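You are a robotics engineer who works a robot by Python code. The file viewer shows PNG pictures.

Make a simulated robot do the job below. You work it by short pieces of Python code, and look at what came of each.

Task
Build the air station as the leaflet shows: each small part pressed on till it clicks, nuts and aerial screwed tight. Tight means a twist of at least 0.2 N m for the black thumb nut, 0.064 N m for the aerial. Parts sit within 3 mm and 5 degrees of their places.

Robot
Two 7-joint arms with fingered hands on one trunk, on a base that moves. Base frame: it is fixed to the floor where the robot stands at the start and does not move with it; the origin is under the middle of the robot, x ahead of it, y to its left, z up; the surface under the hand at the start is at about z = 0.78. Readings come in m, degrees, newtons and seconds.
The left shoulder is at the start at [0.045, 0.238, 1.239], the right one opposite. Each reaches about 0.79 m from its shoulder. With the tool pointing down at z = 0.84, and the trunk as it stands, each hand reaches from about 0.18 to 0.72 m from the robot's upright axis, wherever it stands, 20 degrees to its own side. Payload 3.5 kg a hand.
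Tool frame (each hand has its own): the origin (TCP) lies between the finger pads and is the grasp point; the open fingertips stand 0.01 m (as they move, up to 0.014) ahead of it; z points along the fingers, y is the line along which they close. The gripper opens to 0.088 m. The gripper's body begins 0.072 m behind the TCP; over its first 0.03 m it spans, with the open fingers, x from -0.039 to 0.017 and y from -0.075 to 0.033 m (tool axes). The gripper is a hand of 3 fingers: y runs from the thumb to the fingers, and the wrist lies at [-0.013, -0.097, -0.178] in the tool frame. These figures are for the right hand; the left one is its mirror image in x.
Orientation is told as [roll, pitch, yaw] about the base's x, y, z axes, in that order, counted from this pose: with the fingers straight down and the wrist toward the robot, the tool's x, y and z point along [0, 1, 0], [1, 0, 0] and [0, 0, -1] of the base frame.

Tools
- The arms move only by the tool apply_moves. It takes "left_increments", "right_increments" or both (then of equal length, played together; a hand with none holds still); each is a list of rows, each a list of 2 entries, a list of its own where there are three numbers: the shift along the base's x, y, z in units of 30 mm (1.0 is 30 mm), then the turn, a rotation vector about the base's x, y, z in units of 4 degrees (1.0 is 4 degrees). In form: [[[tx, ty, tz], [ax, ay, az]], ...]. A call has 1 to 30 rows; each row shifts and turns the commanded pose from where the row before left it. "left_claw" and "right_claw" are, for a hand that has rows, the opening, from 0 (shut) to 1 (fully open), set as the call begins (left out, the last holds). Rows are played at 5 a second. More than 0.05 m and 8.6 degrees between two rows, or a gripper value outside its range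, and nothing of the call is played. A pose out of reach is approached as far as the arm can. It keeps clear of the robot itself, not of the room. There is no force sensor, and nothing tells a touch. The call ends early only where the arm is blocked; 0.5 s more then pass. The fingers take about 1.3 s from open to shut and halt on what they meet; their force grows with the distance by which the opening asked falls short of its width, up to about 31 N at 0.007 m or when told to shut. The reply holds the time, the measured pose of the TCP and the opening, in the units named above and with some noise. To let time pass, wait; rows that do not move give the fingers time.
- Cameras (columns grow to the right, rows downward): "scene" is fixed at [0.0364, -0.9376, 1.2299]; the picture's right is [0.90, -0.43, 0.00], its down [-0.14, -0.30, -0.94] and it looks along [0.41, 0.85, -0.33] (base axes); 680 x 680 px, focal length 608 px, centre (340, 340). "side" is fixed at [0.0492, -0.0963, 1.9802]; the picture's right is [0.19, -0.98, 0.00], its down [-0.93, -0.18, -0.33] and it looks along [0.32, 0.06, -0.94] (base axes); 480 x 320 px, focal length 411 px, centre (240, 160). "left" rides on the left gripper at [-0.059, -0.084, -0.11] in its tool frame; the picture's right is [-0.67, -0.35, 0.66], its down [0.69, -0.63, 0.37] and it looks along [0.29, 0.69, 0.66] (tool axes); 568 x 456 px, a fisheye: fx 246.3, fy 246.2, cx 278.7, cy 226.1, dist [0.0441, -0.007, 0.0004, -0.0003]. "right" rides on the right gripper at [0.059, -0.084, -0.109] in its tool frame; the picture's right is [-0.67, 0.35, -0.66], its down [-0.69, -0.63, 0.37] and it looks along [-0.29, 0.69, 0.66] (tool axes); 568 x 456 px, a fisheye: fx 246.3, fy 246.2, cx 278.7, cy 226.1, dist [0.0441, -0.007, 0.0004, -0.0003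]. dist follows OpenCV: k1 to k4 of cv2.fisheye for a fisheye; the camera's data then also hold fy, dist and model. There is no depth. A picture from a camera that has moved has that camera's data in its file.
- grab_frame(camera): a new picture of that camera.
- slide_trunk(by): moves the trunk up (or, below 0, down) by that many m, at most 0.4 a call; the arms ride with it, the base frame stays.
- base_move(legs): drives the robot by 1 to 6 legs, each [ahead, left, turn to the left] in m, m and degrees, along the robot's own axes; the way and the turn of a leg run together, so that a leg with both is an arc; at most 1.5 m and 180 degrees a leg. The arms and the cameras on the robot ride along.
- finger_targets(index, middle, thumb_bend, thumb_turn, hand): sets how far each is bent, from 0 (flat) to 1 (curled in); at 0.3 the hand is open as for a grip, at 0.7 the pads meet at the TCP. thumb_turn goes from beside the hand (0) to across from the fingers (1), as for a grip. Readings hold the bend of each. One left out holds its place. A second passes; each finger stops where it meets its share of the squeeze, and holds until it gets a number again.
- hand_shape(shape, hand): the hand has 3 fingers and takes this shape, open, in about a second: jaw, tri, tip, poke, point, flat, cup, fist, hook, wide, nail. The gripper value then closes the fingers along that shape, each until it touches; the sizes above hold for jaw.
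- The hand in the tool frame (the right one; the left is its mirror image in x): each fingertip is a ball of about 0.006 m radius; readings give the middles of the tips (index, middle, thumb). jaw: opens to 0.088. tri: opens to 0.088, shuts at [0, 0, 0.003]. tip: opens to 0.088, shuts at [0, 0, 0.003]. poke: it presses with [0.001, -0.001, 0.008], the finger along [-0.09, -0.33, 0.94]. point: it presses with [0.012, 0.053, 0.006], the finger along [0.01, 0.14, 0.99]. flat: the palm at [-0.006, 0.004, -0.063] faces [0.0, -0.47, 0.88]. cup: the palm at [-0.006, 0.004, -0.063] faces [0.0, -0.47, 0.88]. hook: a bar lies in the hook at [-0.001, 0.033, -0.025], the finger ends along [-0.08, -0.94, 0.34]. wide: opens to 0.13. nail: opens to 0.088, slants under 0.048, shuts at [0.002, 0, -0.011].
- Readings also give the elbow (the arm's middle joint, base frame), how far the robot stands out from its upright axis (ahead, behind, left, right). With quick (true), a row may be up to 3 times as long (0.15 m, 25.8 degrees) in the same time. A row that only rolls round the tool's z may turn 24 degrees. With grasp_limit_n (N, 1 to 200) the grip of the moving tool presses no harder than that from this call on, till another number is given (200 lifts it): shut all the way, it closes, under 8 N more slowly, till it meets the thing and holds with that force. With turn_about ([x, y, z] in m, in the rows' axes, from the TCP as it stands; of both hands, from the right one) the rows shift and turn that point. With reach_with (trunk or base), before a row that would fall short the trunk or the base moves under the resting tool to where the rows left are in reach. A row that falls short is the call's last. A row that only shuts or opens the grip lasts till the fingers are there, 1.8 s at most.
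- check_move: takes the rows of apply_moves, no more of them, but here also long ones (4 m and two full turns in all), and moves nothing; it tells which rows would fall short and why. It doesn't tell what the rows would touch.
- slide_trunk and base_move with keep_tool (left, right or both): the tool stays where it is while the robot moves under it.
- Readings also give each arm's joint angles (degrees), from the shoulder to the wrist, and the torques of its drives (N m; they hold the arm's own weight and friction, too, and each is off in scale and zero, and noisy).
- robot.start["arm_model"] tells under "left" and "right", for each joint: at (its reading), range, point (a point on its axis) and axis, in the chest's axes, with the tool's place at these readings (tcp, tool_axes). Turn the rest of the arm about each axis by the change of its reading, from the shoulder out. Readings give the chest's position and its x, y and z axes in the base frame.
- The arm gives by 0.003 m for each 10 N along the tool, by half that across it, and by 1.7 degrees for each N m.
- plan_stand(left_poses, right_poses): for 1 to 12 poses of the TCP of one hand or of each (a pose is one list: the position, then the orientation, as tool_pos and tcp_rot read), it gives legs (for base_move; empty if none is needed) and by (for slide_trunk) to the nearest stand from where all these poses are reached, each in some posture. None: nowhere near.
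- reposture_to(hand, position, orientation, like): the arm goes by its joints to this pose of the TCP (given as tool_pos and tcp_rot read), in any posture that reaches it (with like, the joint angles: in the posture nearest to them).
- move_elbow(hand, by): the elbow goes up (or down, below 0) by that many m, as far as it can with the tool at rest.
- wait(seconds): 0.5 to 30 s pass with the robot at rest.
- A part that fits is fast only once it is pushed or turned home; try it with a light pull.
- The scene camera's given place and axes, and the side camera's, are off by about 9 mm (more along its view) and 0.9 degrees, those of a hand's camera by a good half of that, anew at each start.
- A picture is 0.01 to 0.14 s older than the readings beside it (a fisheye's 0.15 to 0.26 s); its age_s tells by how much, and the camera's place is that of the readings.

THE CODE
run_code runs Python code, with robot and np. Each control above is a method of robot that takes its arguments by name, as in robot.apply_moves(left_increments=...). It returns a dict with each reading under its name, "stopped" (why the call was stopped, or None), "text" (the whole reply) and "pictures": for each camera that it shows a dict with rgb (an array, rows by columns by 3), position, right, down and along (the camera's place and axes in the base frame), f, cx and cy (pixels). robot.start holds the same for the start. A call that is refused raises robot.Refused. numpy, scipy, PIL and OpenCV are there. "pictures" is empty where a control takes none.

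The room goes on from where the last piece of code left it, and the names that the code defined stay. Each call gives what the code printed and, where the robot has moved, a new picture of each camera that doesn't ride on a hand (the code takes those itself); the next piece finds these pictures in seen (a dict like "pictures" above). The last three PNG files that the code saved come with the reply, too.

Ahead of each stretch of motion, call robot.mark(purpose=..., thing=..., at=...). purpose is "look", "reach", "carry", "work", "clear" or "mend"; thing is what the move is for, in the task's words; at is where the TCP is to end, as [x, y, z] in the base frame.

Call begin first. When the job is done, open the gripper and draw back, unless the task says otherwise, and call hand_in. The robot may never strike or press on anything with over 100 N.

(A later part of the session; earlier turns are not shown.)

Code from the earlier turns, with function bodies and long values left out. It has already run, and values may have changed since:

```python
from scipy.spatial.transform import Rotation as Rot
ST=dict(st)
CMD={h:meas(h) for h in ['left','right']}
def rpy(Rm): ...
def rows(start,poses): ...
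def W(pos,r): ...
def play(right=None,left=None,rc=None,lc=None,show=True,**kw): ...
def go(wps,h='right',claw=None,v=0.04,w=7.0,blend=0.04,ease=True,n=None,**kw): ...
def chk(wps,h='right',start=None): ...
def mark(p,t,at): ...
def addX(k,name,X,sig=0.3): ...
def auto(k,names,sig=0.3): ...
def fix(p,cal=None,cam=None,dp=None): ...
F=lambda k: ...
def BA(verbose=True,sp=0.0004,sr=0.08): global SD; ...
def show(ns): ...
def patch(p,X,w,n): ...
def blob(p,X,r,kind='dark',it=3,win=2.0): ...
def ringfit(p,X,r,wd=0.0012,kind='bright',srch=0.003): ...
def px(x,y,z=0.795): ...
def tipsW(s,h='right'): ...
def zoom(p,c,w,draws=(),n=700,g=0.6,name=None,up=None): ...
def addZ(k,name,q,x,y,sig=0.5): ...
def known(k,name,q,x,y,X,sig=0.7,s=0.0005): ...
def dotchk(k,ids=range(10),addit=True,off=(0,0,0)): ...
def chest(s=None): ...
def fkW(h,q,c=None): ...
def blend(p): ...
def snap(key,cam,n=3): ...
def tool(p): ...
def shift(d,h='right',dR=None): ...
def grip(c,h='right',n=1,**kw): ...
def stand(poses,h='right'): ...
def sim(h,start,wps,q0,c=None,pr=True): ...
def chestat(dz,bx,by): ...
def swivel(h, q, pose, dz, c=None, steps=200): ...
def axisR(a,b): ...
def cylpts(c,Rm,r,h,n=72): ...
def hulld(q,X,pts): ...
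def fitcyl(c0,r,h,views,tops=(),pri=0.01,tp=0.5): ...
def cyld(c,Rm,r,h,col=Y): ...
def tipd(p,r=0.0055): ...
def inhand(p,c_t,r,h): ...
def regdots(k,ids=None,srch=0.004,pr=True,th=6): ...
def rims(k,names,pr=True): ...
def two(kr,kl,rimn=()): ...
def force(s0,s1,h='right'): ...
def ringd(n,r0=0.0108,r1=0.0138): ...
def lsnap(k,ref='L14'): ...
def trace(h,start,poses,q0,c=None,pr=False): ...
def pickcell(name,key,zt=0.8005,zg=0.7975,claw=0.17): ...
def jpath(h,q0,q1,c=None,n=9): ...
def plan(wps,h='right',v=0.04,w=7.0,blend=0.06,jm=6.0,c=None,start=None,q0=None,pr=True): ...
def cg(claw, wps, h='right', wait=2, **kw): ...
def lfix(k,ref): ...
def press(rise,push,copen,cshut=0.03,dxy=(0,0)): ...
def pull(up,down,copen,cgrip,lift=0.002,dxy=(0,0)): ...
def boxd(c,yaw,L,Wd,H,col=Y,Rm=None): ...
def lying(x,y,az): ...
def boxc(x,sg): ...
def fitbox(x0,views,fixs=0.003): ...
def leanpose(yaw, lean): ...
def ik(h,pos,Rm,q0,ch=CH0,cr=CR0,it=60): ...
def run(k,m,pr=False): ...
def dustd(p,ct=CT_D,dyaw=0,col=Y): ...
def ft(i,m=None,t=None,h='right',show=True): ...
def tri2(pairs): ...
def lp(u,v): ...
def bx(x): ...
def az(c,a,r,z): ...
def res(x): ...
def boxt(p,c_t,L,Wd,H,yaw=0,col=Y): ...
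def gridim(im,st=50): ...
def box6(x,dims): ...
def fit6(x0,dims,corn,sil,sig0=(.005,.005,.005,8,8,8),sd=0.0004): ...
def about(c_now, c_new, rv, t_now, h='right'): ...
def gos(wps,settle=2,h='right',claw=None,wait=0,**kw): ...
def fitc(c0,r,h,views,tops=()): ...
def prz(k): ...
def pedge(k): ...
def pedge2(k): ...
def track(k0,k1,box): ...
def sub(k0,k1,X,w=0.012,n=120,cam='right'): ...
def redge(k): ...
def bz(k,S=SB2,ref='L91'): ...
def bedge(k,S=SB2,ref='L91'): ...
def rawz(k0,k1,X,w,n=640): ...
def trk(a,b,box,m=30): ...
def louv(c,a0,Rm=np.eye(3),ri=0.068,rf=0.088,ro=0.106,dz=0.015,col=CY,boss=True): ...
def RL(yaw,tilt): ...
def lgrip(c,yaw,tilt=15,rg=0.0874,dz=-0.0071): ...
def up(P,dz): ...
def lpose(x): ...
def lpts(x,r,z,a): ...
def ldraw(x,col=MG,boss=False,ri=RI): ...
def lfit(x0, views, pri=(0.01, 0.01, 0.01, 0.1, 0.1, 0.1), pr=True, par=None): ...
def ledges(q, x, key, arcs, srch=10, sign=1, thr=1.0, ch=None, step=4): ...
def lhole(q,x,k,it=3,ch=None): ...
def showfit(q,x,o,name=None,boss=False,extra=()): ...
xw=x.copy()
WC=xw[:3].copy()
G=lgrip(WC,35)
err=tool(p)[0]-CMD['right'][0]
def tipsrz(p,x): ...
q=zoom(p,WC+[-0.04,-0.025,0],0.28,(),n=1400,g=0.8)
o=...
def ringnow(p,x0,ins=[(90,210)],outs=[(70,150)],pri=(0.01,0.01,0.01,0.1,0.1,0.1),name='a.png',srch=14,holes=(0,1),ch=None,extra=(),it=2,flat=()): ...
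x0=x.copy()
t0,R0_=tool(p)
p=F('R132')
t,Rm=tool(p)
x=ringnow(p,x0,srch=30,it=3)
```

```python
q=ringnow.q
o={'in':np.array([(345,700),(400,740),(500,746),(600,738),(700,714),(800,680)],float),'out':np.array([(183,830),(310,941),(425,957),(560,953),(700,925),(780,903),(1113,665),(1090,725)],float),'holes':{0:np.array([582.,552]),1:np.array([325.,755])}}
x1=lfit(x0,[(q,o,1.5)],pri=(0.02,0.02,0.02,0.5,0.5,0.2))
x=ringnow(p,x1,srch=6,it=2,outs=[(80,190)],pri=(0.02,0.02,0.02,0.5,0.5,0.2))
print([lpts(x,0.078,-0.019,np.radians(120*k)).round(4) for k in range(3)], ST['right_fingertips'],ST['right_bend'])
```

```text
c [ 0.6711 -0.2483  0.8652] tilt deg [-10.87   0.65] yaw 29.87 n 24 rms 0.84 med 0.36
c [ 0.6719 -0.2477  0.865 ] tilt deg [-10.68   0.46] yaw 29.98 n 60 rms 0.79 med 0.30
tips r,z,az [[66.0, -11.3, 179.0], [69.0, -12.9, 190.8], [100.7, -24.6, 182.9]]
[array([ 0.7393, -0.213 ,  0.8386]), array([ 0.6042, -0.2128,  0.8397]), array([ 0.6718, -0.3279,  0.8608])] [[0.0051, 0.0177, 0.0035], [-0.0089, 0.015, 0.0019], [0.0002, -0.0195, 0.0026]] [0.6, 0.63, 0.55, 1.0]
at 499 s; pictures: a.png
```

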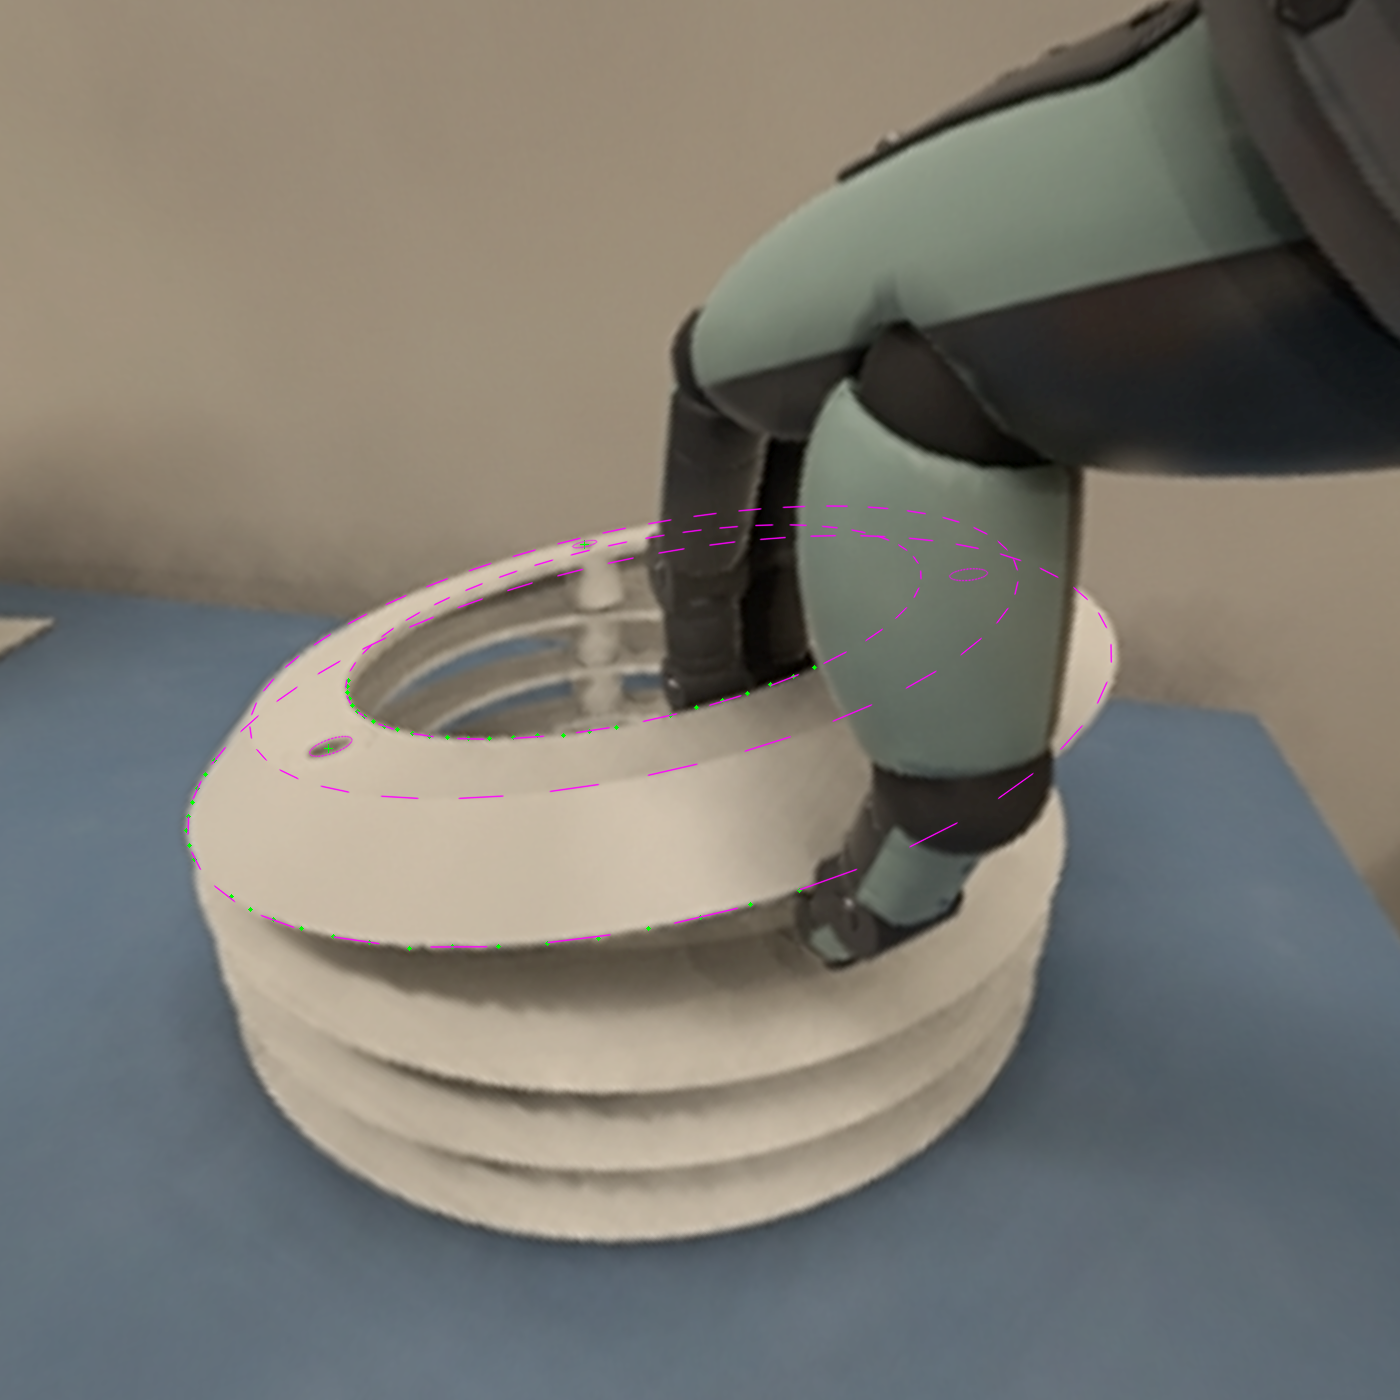

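```python
def attach(x,p):
    t,Rm=tool(p); c,Rr_=lpose(x); return Rm.T@(c-t),Rm.T@Rr_
def predict(H,p):
    t,Rm=tool(p); c=t+Rm@H[0]; Rr_=Rm@H[1]; z=Rr_[:,2]; ax=np.cross([0,0,1],z); s_=np.linalg.norm(ax); rv=ax/max(s_,1e-9)*np.arctan2(s_,z[2])
    Y_=Rot.from_rotvec(rv).as_matrix().T@Rr_; return np.array([*c,rv[0],rv[1],np.arctan2(Y_[1,0],Y_[0,0])])
H=attach(x,p); H_first=H
gos([shift([0,0,0.006],dR=(10.5,-0.5,0))],settle=2,v=0.004,w=2.5,ease=False)
snap('R133','right'); p=F('R133'); x0=predict(H,p); print(x0[:3].round(4),np.degrees(x0[3:]).round(1))
x=ringnow(p,x0,srch=20,it=3,outs=[(80,190)],pri=(0.02,0.02,0.02,0.5,0.5,0.2))
print([lpts(x,0.078,-0.019,np.radians(120*k)).round(4) for k in range(3)], ST['right_fingertips'],ST['right_bend'])
```

```text
t500.6 right [ 0.6024 -0.297   0.8652] [  8.9 -21.2  32.1] err mm [ 0.3  1.7 -2.4] w 0.0235 q [51, 58, -29, 38, 144, -69, -51] el [0.23, -0.3, 1.04]
[ 0.672  -0.2508  0.8816] [-0.2 -0.2 30. ]
c [ 0.6791 -0.2507  0.8781] tilt deg [ 0.14 -0.19] yaw 23.41 n 25 rms 2.48 med 1.28
tips r,z,az [[74.4, -8.3, 184.0], [75.6, -11.0, 193.8], [106.8, -20.8, 187.5]]
[array([ 0.7507, -0.2196,  0.8594]), array([ 0.6165, -0.2041,  0.859 ]), array([ 0.6702, -0.3281,  0.8589])] [[0.0039, 0.0154, 0.0032], [-0.0091, 0.0134, 0.0033], [0.0002, -0.0195, 0.0026]] [0.62, 0.64, 0.58, 1.0]
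at 501 s; pictures: scene, side, a.png
```

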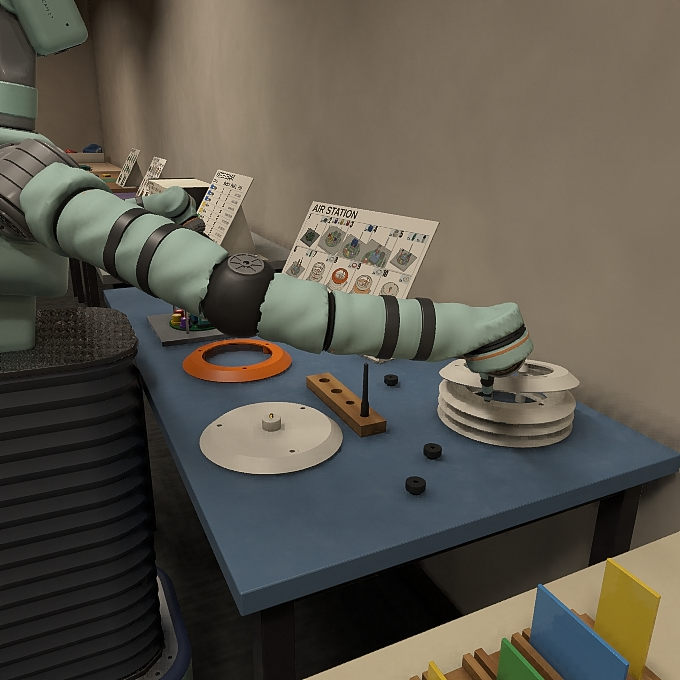

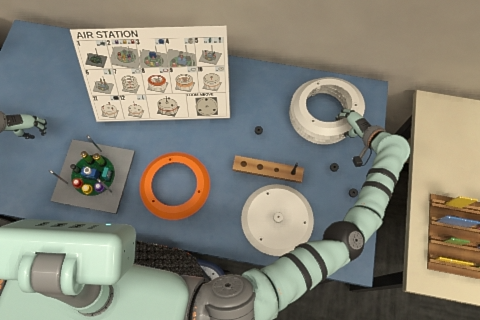

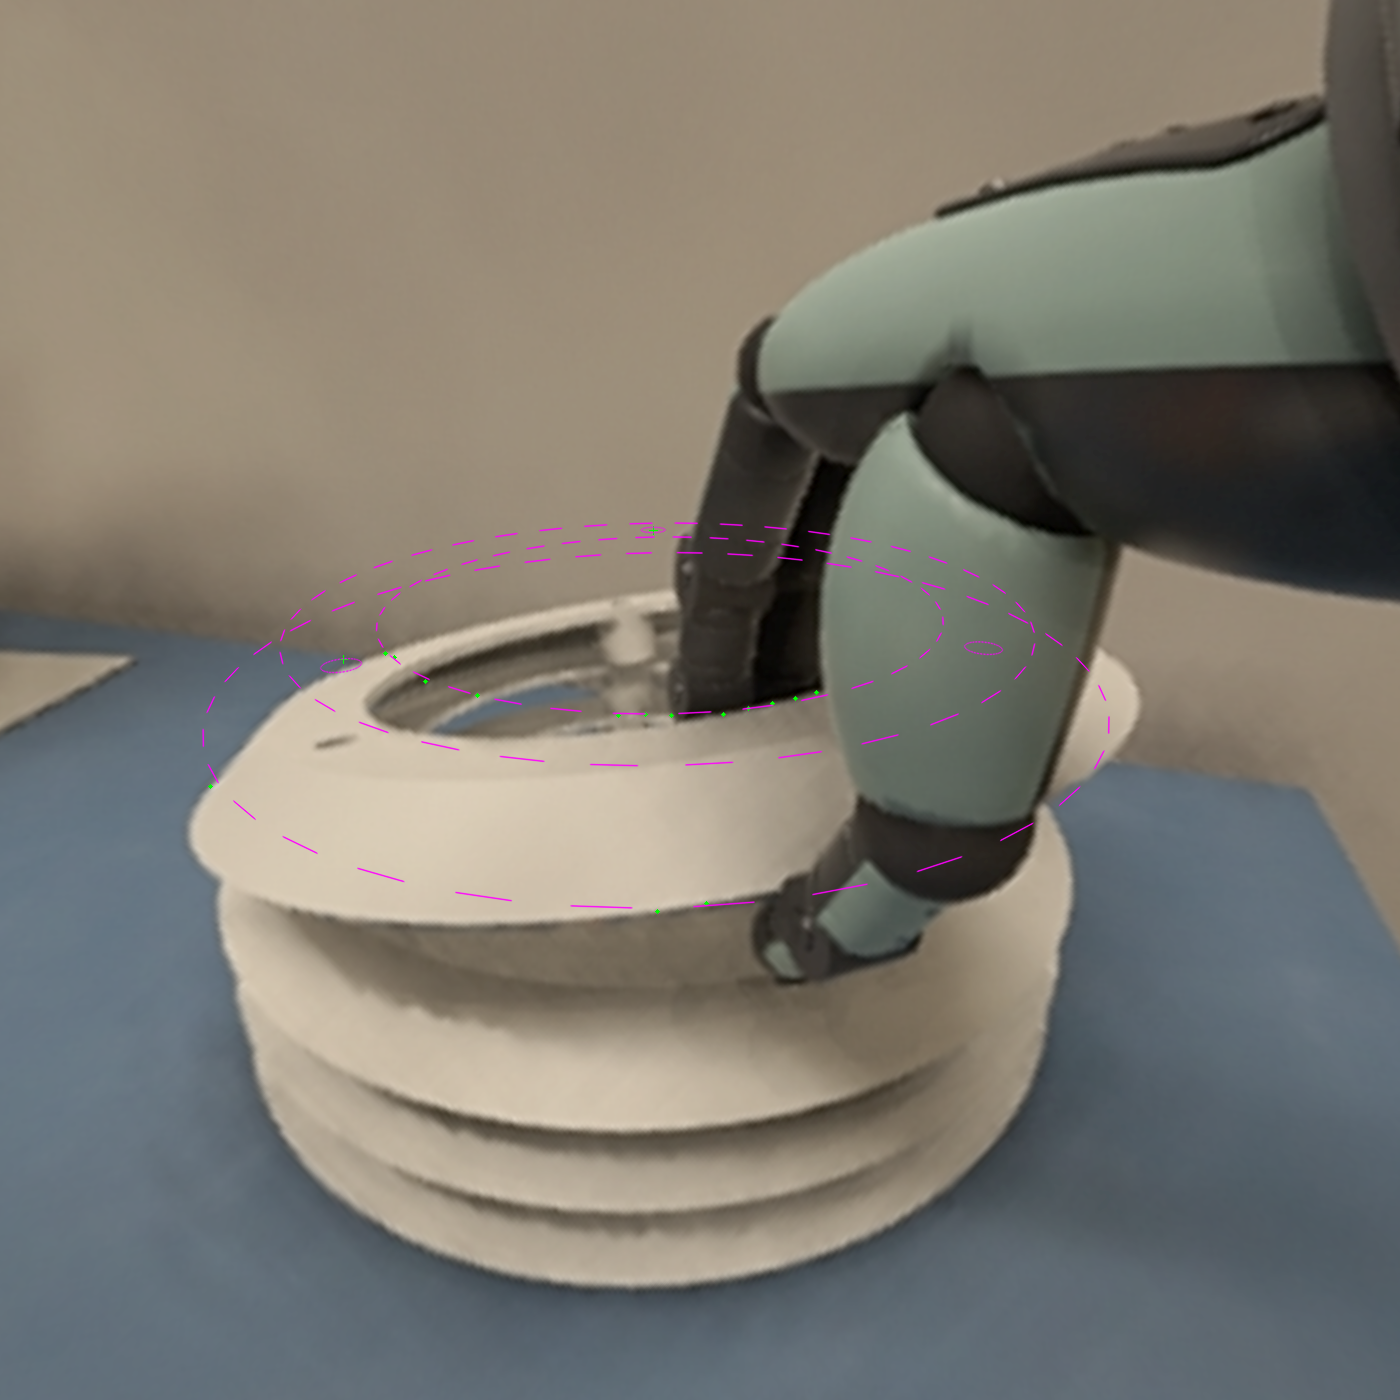

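```python
mark('mend','white louvre',G[0])
P0=(G[0]-err*0.8,G[1])
gos([(P0[0]+[0,0,-0.001],P0[1])],settle=0,v=0.005,w=3,ease=False)
grip(0.5,grasp_limit_n=200)
snap('R134','right'); p=F('R134')
x=ringnow(p,xw,srch=25,it=3,outs=[(70,160)],pri=(0.02,0.02,0.02,0.5,0.5,0.2)); print(ST['right_fingertips'])
```

```text
t502.0 right [ 0.6008 -0.296   0.8472] [  0.3 -15.2  34.7] err mm [-1.3  2.7 -1.4] w 0.0209 q [49, 61, -34, 48, 134, -59, -50] el [0.22, -0.31, 1.05]
t503.5 right [ 0.6012 -0.2956  0.8468] [  0.3 -15.2  34.7] err mm [-0.9  3.1 -1.8] w 0.0436 q [49, 61, -34, 48, 134, -59, -50] el [0.22, -0.31, 1.04]
c [ 0.6717 -0.2482  0.8573] tilt deg [ 0.11 -0.06] yaw 30.72 n 58 rms 0.57 med 0.20
tips r,z,az [[58.3, -5.6, 179.0], [59.5, -5.2, 193.4], [113.2, -18.6, 184.2]]
[[0.0047, 0.0272, 0.0034], [-0.0101, 0.0267, 0.0028], [-0.0008, -0.0294, 0.0016]]
at 504 s; pictures: scene, side, a.png
```

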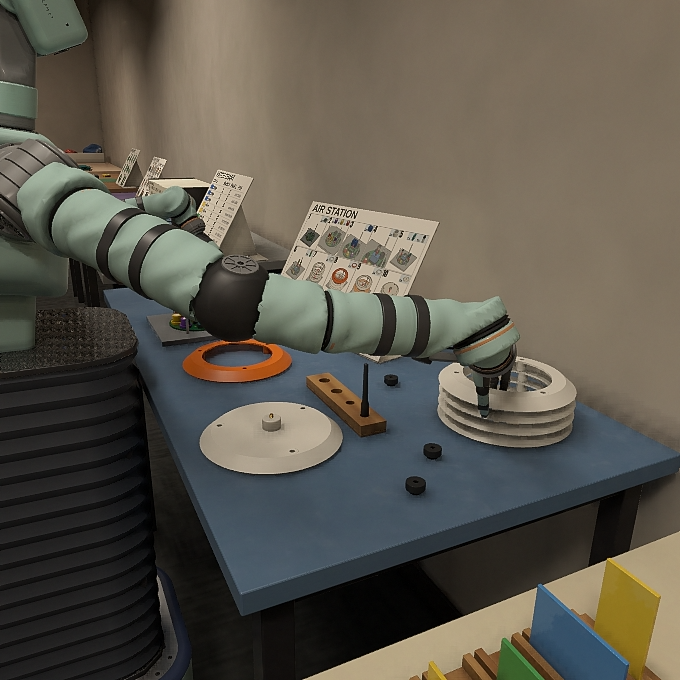

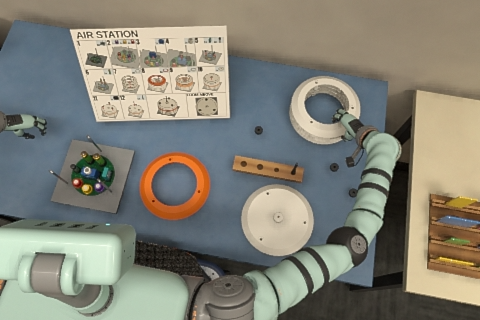

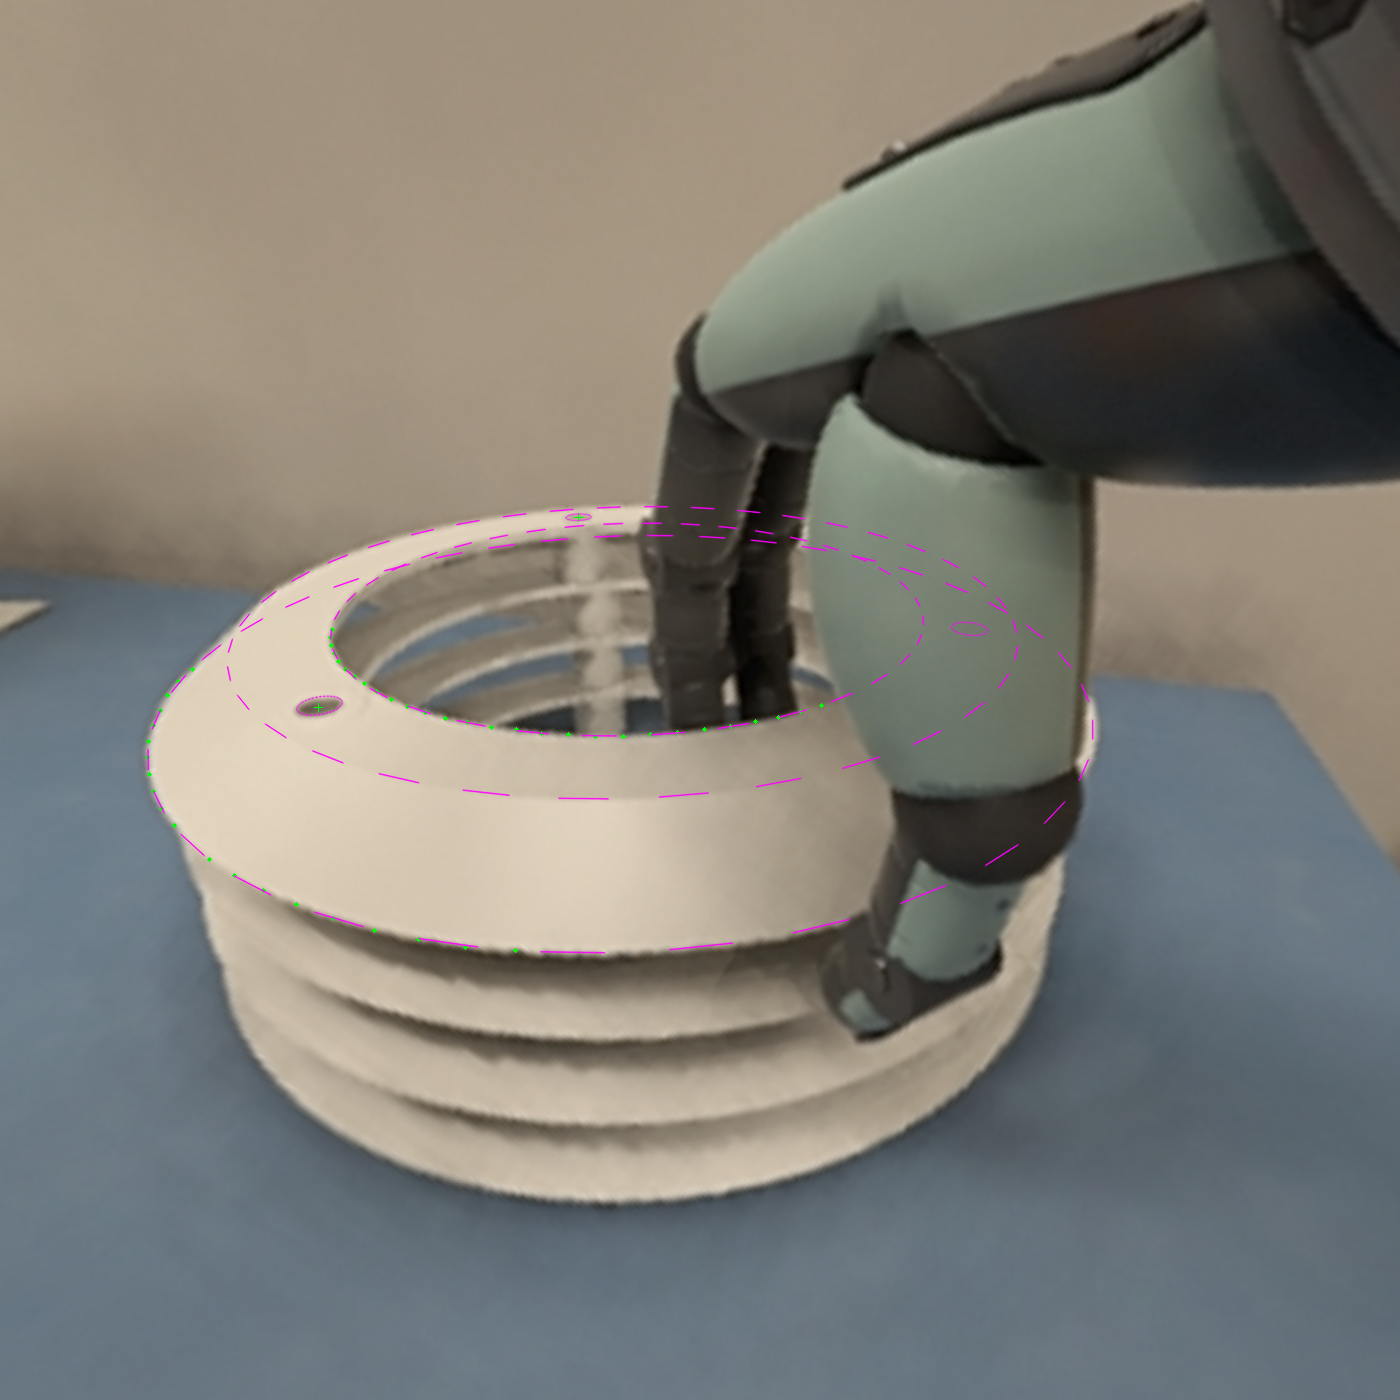

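```python
xs=x.copy()
gos([shift([-0.0004,-0.0003,0.0048])],settle=1,v=0.003,ease=False)
snap('R135','right'); p=F('R135')
x=ringnow(p,xs,srch=12,it=2,outs=[(70,160)],pri=(0.02,0.02,0.02,1e-3,1e-3,0.2)); print(ST['right_fingertips'])
```

```text
t504.5 right [ 0.6004 -0.2959  0.8518] [  0.3 -15.2  34.7] err mm [-1.3  3.1 -1.6] w 0.0442 q [49, 62, -34, 49, 134, -59, -49] el [0.22, -0.31, 1.05]
c [ 0.6714 -0.2482  0.8558] tilt deg [ 0.13 -0.08] yaw 31.37 n 60 rms 0.87 med 0.31
tips r,z,az [[59.1, -0.2, 178.0], [60.1, 0.2, 192.2], [114.1, -14.9, 183.3]]
[[0.0047, 0.0272, 0.0034], [-0.0101, 0.0267, 0.0028], [-0.0006, -0.03, 0.0032]]
at 504 s; pictures: scene, side, a.png
```

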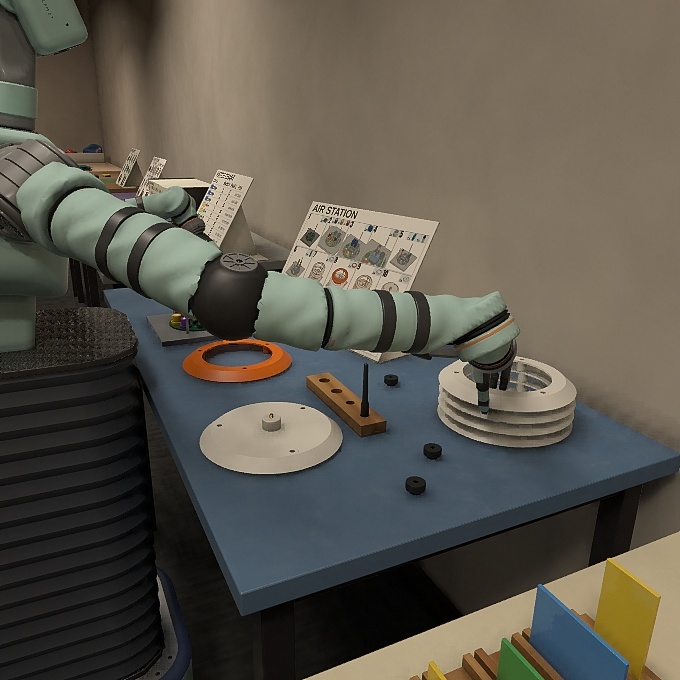

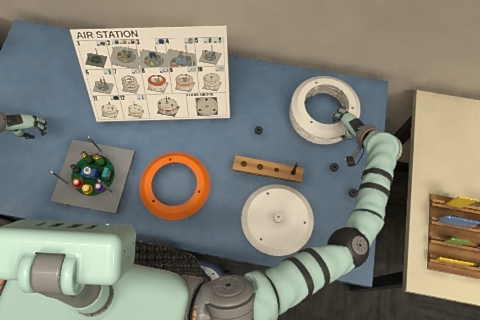

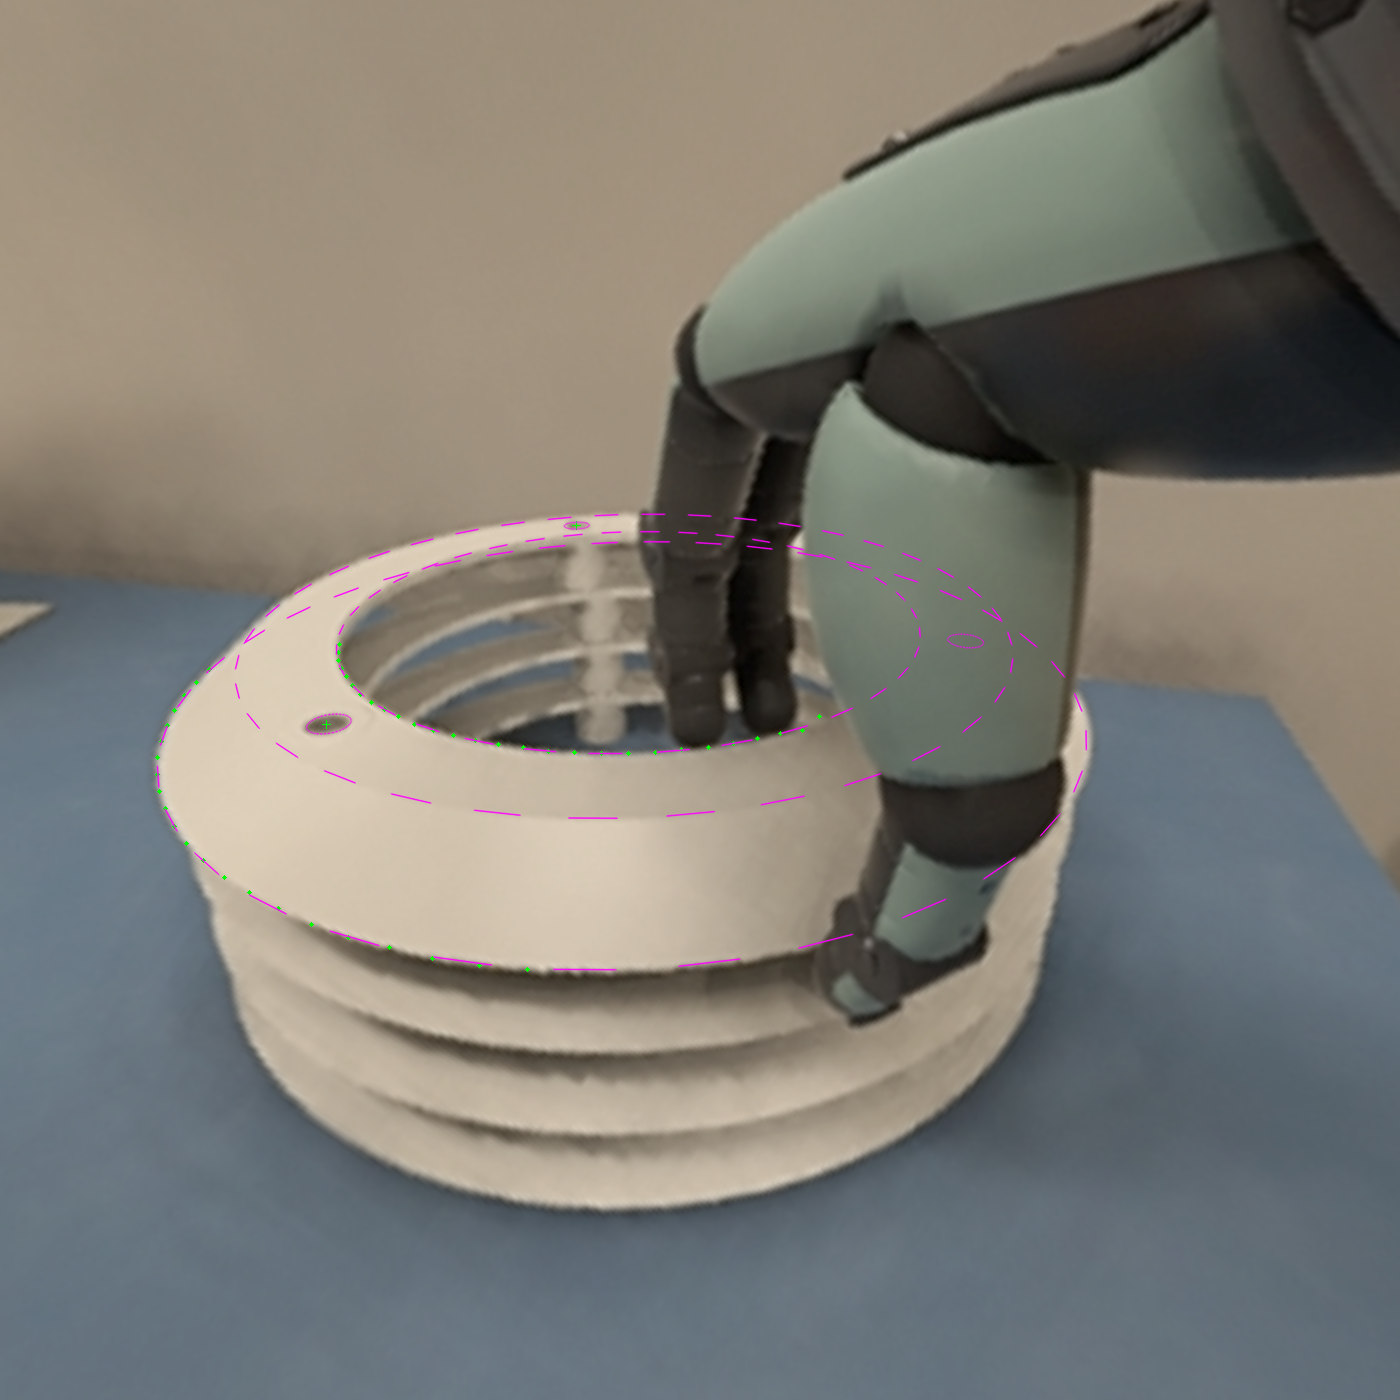

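```python
xs=x.copy()
grip(0.0,grasp_limit_n=6)
snap('R136','right'); p=F('R136')
x=ringnow(p,xs,srch=12,it=2,outs=[(70,160)],pri=(0.02,0.02,0.02,0.2,0.2,0.2)); print(ST['right_fingertips'],ST['right_bend'])
```

```text
t505.8 right [ 0.6005 -0.2958  0.8518] [  0.3 -15.1  34.7] err mm [-1.2  3.2 -1.6] w 0.0311 q [49, 62, -34, 49, 134, -59, -48] el [0.22, -0.31, 1.05]
c [ 0.674  -0.2437  0.8537] tilt deg [ 1.75 -0.97] yaw 33.31 n 34 rms 1.76 med 1.06
tips r,z,az [[71.4, 2.0, 178.5], [71.3, 2.4, 189.9], [108.2, -4.8, 181.3]]
[[0.0049, 0.0189, 0.0032], [-0.0092, 0.0198, 0.0031], [0.0016, -0.0185, 0.0013]] [0.59, 0.58, 0.56, 1.0]
at 506 s; pictures: scene, side, a.png
```

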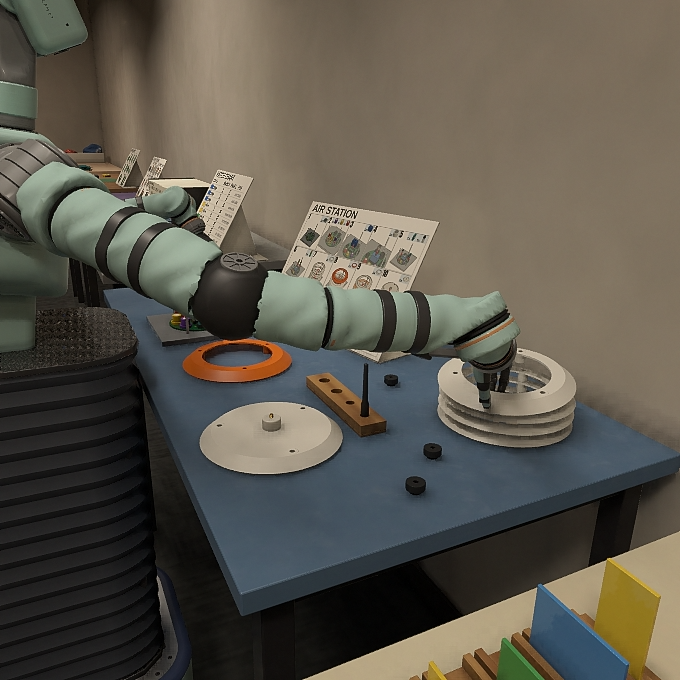

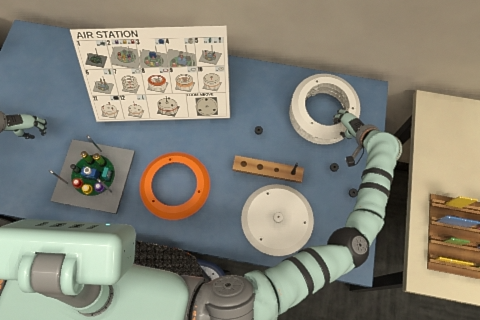

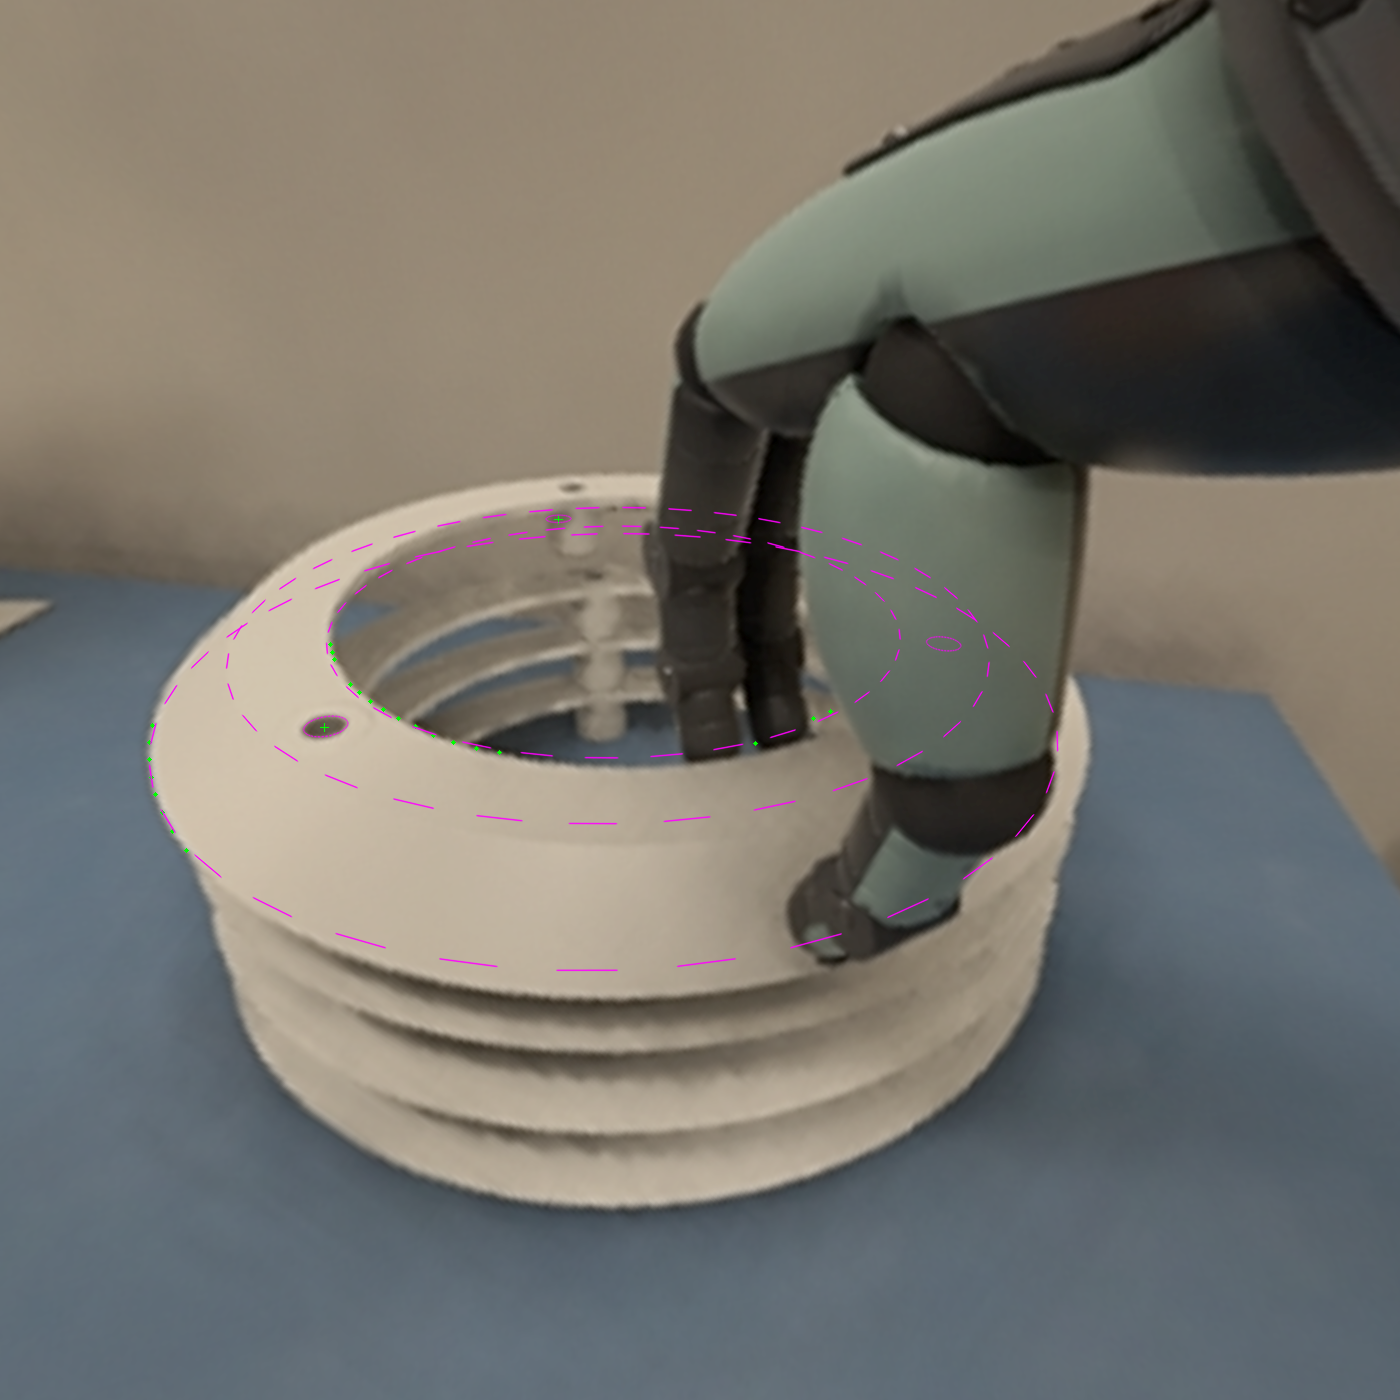

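```python
q=ringnow.q
o={'in':np.array([(330,640),(400,722),(500,755),(600,766),(700,762),(800,738)],float),'out':np.array([(149,750),(300,945),(450,985),(600,998),(750,988),(1088,725)],float),'holes':{0:np.array([573.,487]),1:np.array([325.,727])}}
x1=lfit(xs,[(q,o,1.5)],pri=(0.02,0.02,0.02,0.5,0.5,0.2))
x=ringnow(p,x1,srch=6,it=2,outs=[(80,170)],pri=(0.02,0.02,0.02,0.5,0.5,0.2))
print([lpts(x,0.078,-0.019,np.radians(120*k)).round(4) for k in range(3)])
```

```text
c [ 0.6683 -0.2493  0.8604] tilt deg [ 2.4  -4.83] yaw 31.61 n 22 rms 0.95 med 0.25
c [ 0.669  -0.2489  0.8599] tilt deg [ 2.97 -4.66] yaw 31.75 n 60 rms 0.54 med 0.24
tips r,z,az [[64.8, -0.2, 178.5], [64.4, -0.1, 191.1], [101.8, -4.6, 182.0]]
[array([ 0.7365, -0.2071,  0.8485]), array([ 0.602 , -0.2109,  0.8374]), array([ 0.673 , -0.3258,  0.8372])]
at 506 s; pictures: a.png
```

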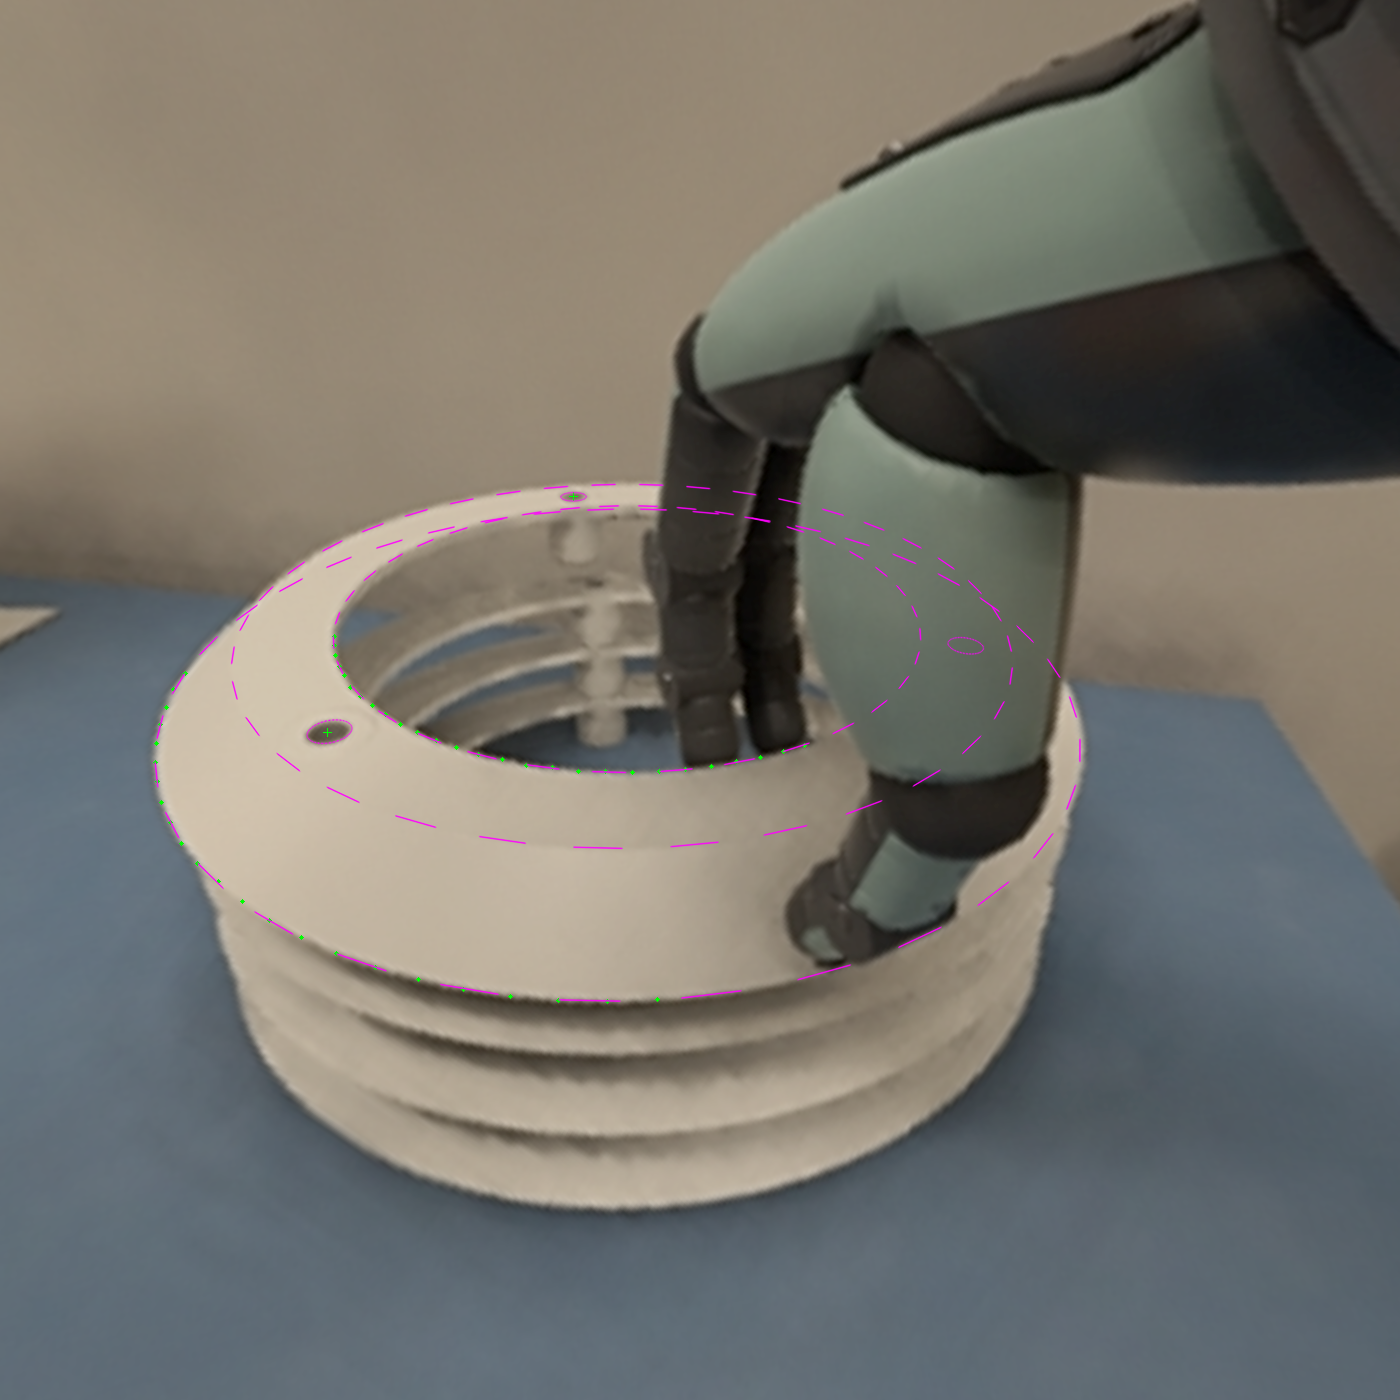

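```python
def lg2(c,yaw,tilt=-8,rg=0.080,dz=-0.001): return lgrip(c,yaw,tilt,rg,dz)
for yaw in (20,28,35):
  for tilt in (0,-8):
    y0=yaw+31
    wp=[lg2((0.67,-0.248,0.86),y0,tilt),lg2((0.67,-0.248,0.94),y0,tilt),lg2((0.52,0.0,0.96),y0,tilt),lg2((0.40,0.28,0.965),(y0+yaw)/2,tilt),lg2((0.336,0.40,0.96),yaw,tilt),lg2((0.336,0.40,0.935),yaw,tilt),lg2((0.336,0.40,0.825),yaw,tilt)]
    print('yaw',yaw,'tilt',tilt); plan(wp); r=robot.check_move(right_increments=rows(CMD['right'],wp)); print('   ',r['text'].split('right fingertips')[0][:420])
```

```text
yaw 20 tilt 0
rows 80 q2 max 83 q range [49, -11, -98, 5, 77, -100, -62] [119, 83, -34, 131, 164, -49, 145] end [105, -11, -98, 92, 77, -93, 145] ikerr 0.0194 elbow z min 1.05 end el [0.3  0.1  1.13]
    right hand would fall short: row 1, 2 (row 1: the arm is stretched; short by 0.01 m and 9.0 degrees; another posture of the arm reaches the last pose; with reach_with the robot looks for a place from which the rows are in reach)

yaw 20 tilt -8
rows 77 q2 max 80 q range [49, -11, -102, 5, 87, -96, -60] [128, 80, -34, 125, 164, -55, 136] end [115, -11, -102, 89, 87, -77, 136] ikerr 0.0212 elbow z min 1.05 end el [0.29 0.11 1.17]
    right hand would fall short: row 1, 2 (row 1: the arm is stretched; short by 0.01 m and 12.0 degrees; another posture of the arm reaches the last pose; with reach_with the robot looks for a place from which the rows are in reach)

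yaw 28 tilt 0
rows 85 q2 max 80 q range [49, -6, -97, 5, 70, -102, -66] [114, 80, -34, 129, 164, -53, 136] end [101, -6, -97, 97, 70, -91, 136] ikerr 0.0398 elbow z min 1.05 end el [0.31 0.07 1.12]
    right hand would fall short: row 1, 2 (row 1: the arm is stretched; short by 0.02 m and 17.0 degrees; another posture of the arm reaches the last pose; with reach_with the robot looks for a place from which the rows are in reach)

yaw 28 tilt -8
rows 82 q2 max 78 q range [49, -7, -101, 5, 81, -101, -64] [124, 78, -34, 123, 164, -58, 129] end [111, -7, -101, 93, 81, -75, 129] ikerr 0.0385 elbow z min 1.05 end el [0.3  0.09 1.16]
    right hand would fall short: row 1, 2 (row 1: the arm is stretched; short by 0.021 m and 20.0 degrees; another posture of the arm reaches the last pose; with reach_with the robot looks for a place from which the rows are in reach)

yaw 35 tilt 0
rows 81 q2 max 77 q range [49, -2, -96, 6, 65, -106, -70] [110, 77, -34, 127, 164, -56, 126] end [96, -2, -96, 100, 65, -88, 126] ikerr 0.0574 elbow z min 1.05 end el [0.32 0.05 1.1 ]
    right hand would fall short: row 1, 2, 3 (row 1: the arm is stretched; short by 0.029 m and 24.0 degrees; another posture of the arm reaches the last pose; with reach_with the robot looks for a place from which the rows are in reach)

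yaw 35 tilt -8
rows 79 q2 max 75 q range [49, -3, -100, 6, 77, -105, -68] [121, 75, -34, 121, 164, -59, 121] end [108, -3, -100, 95, 77, -74, 121] ikerr 0.0535 elbow z min 1.05 end el [0.32 0.07 1.15]
    right hand would fall short: row 1, 2, 3 (row 1: the arm is stretched; short by 0.029 m and 26.0 degrees; another posture of the arm reaches the last pose; with reach_with the robot looks for a place from which the rows are in reach)
at 506 s; pictures: scene, side
```

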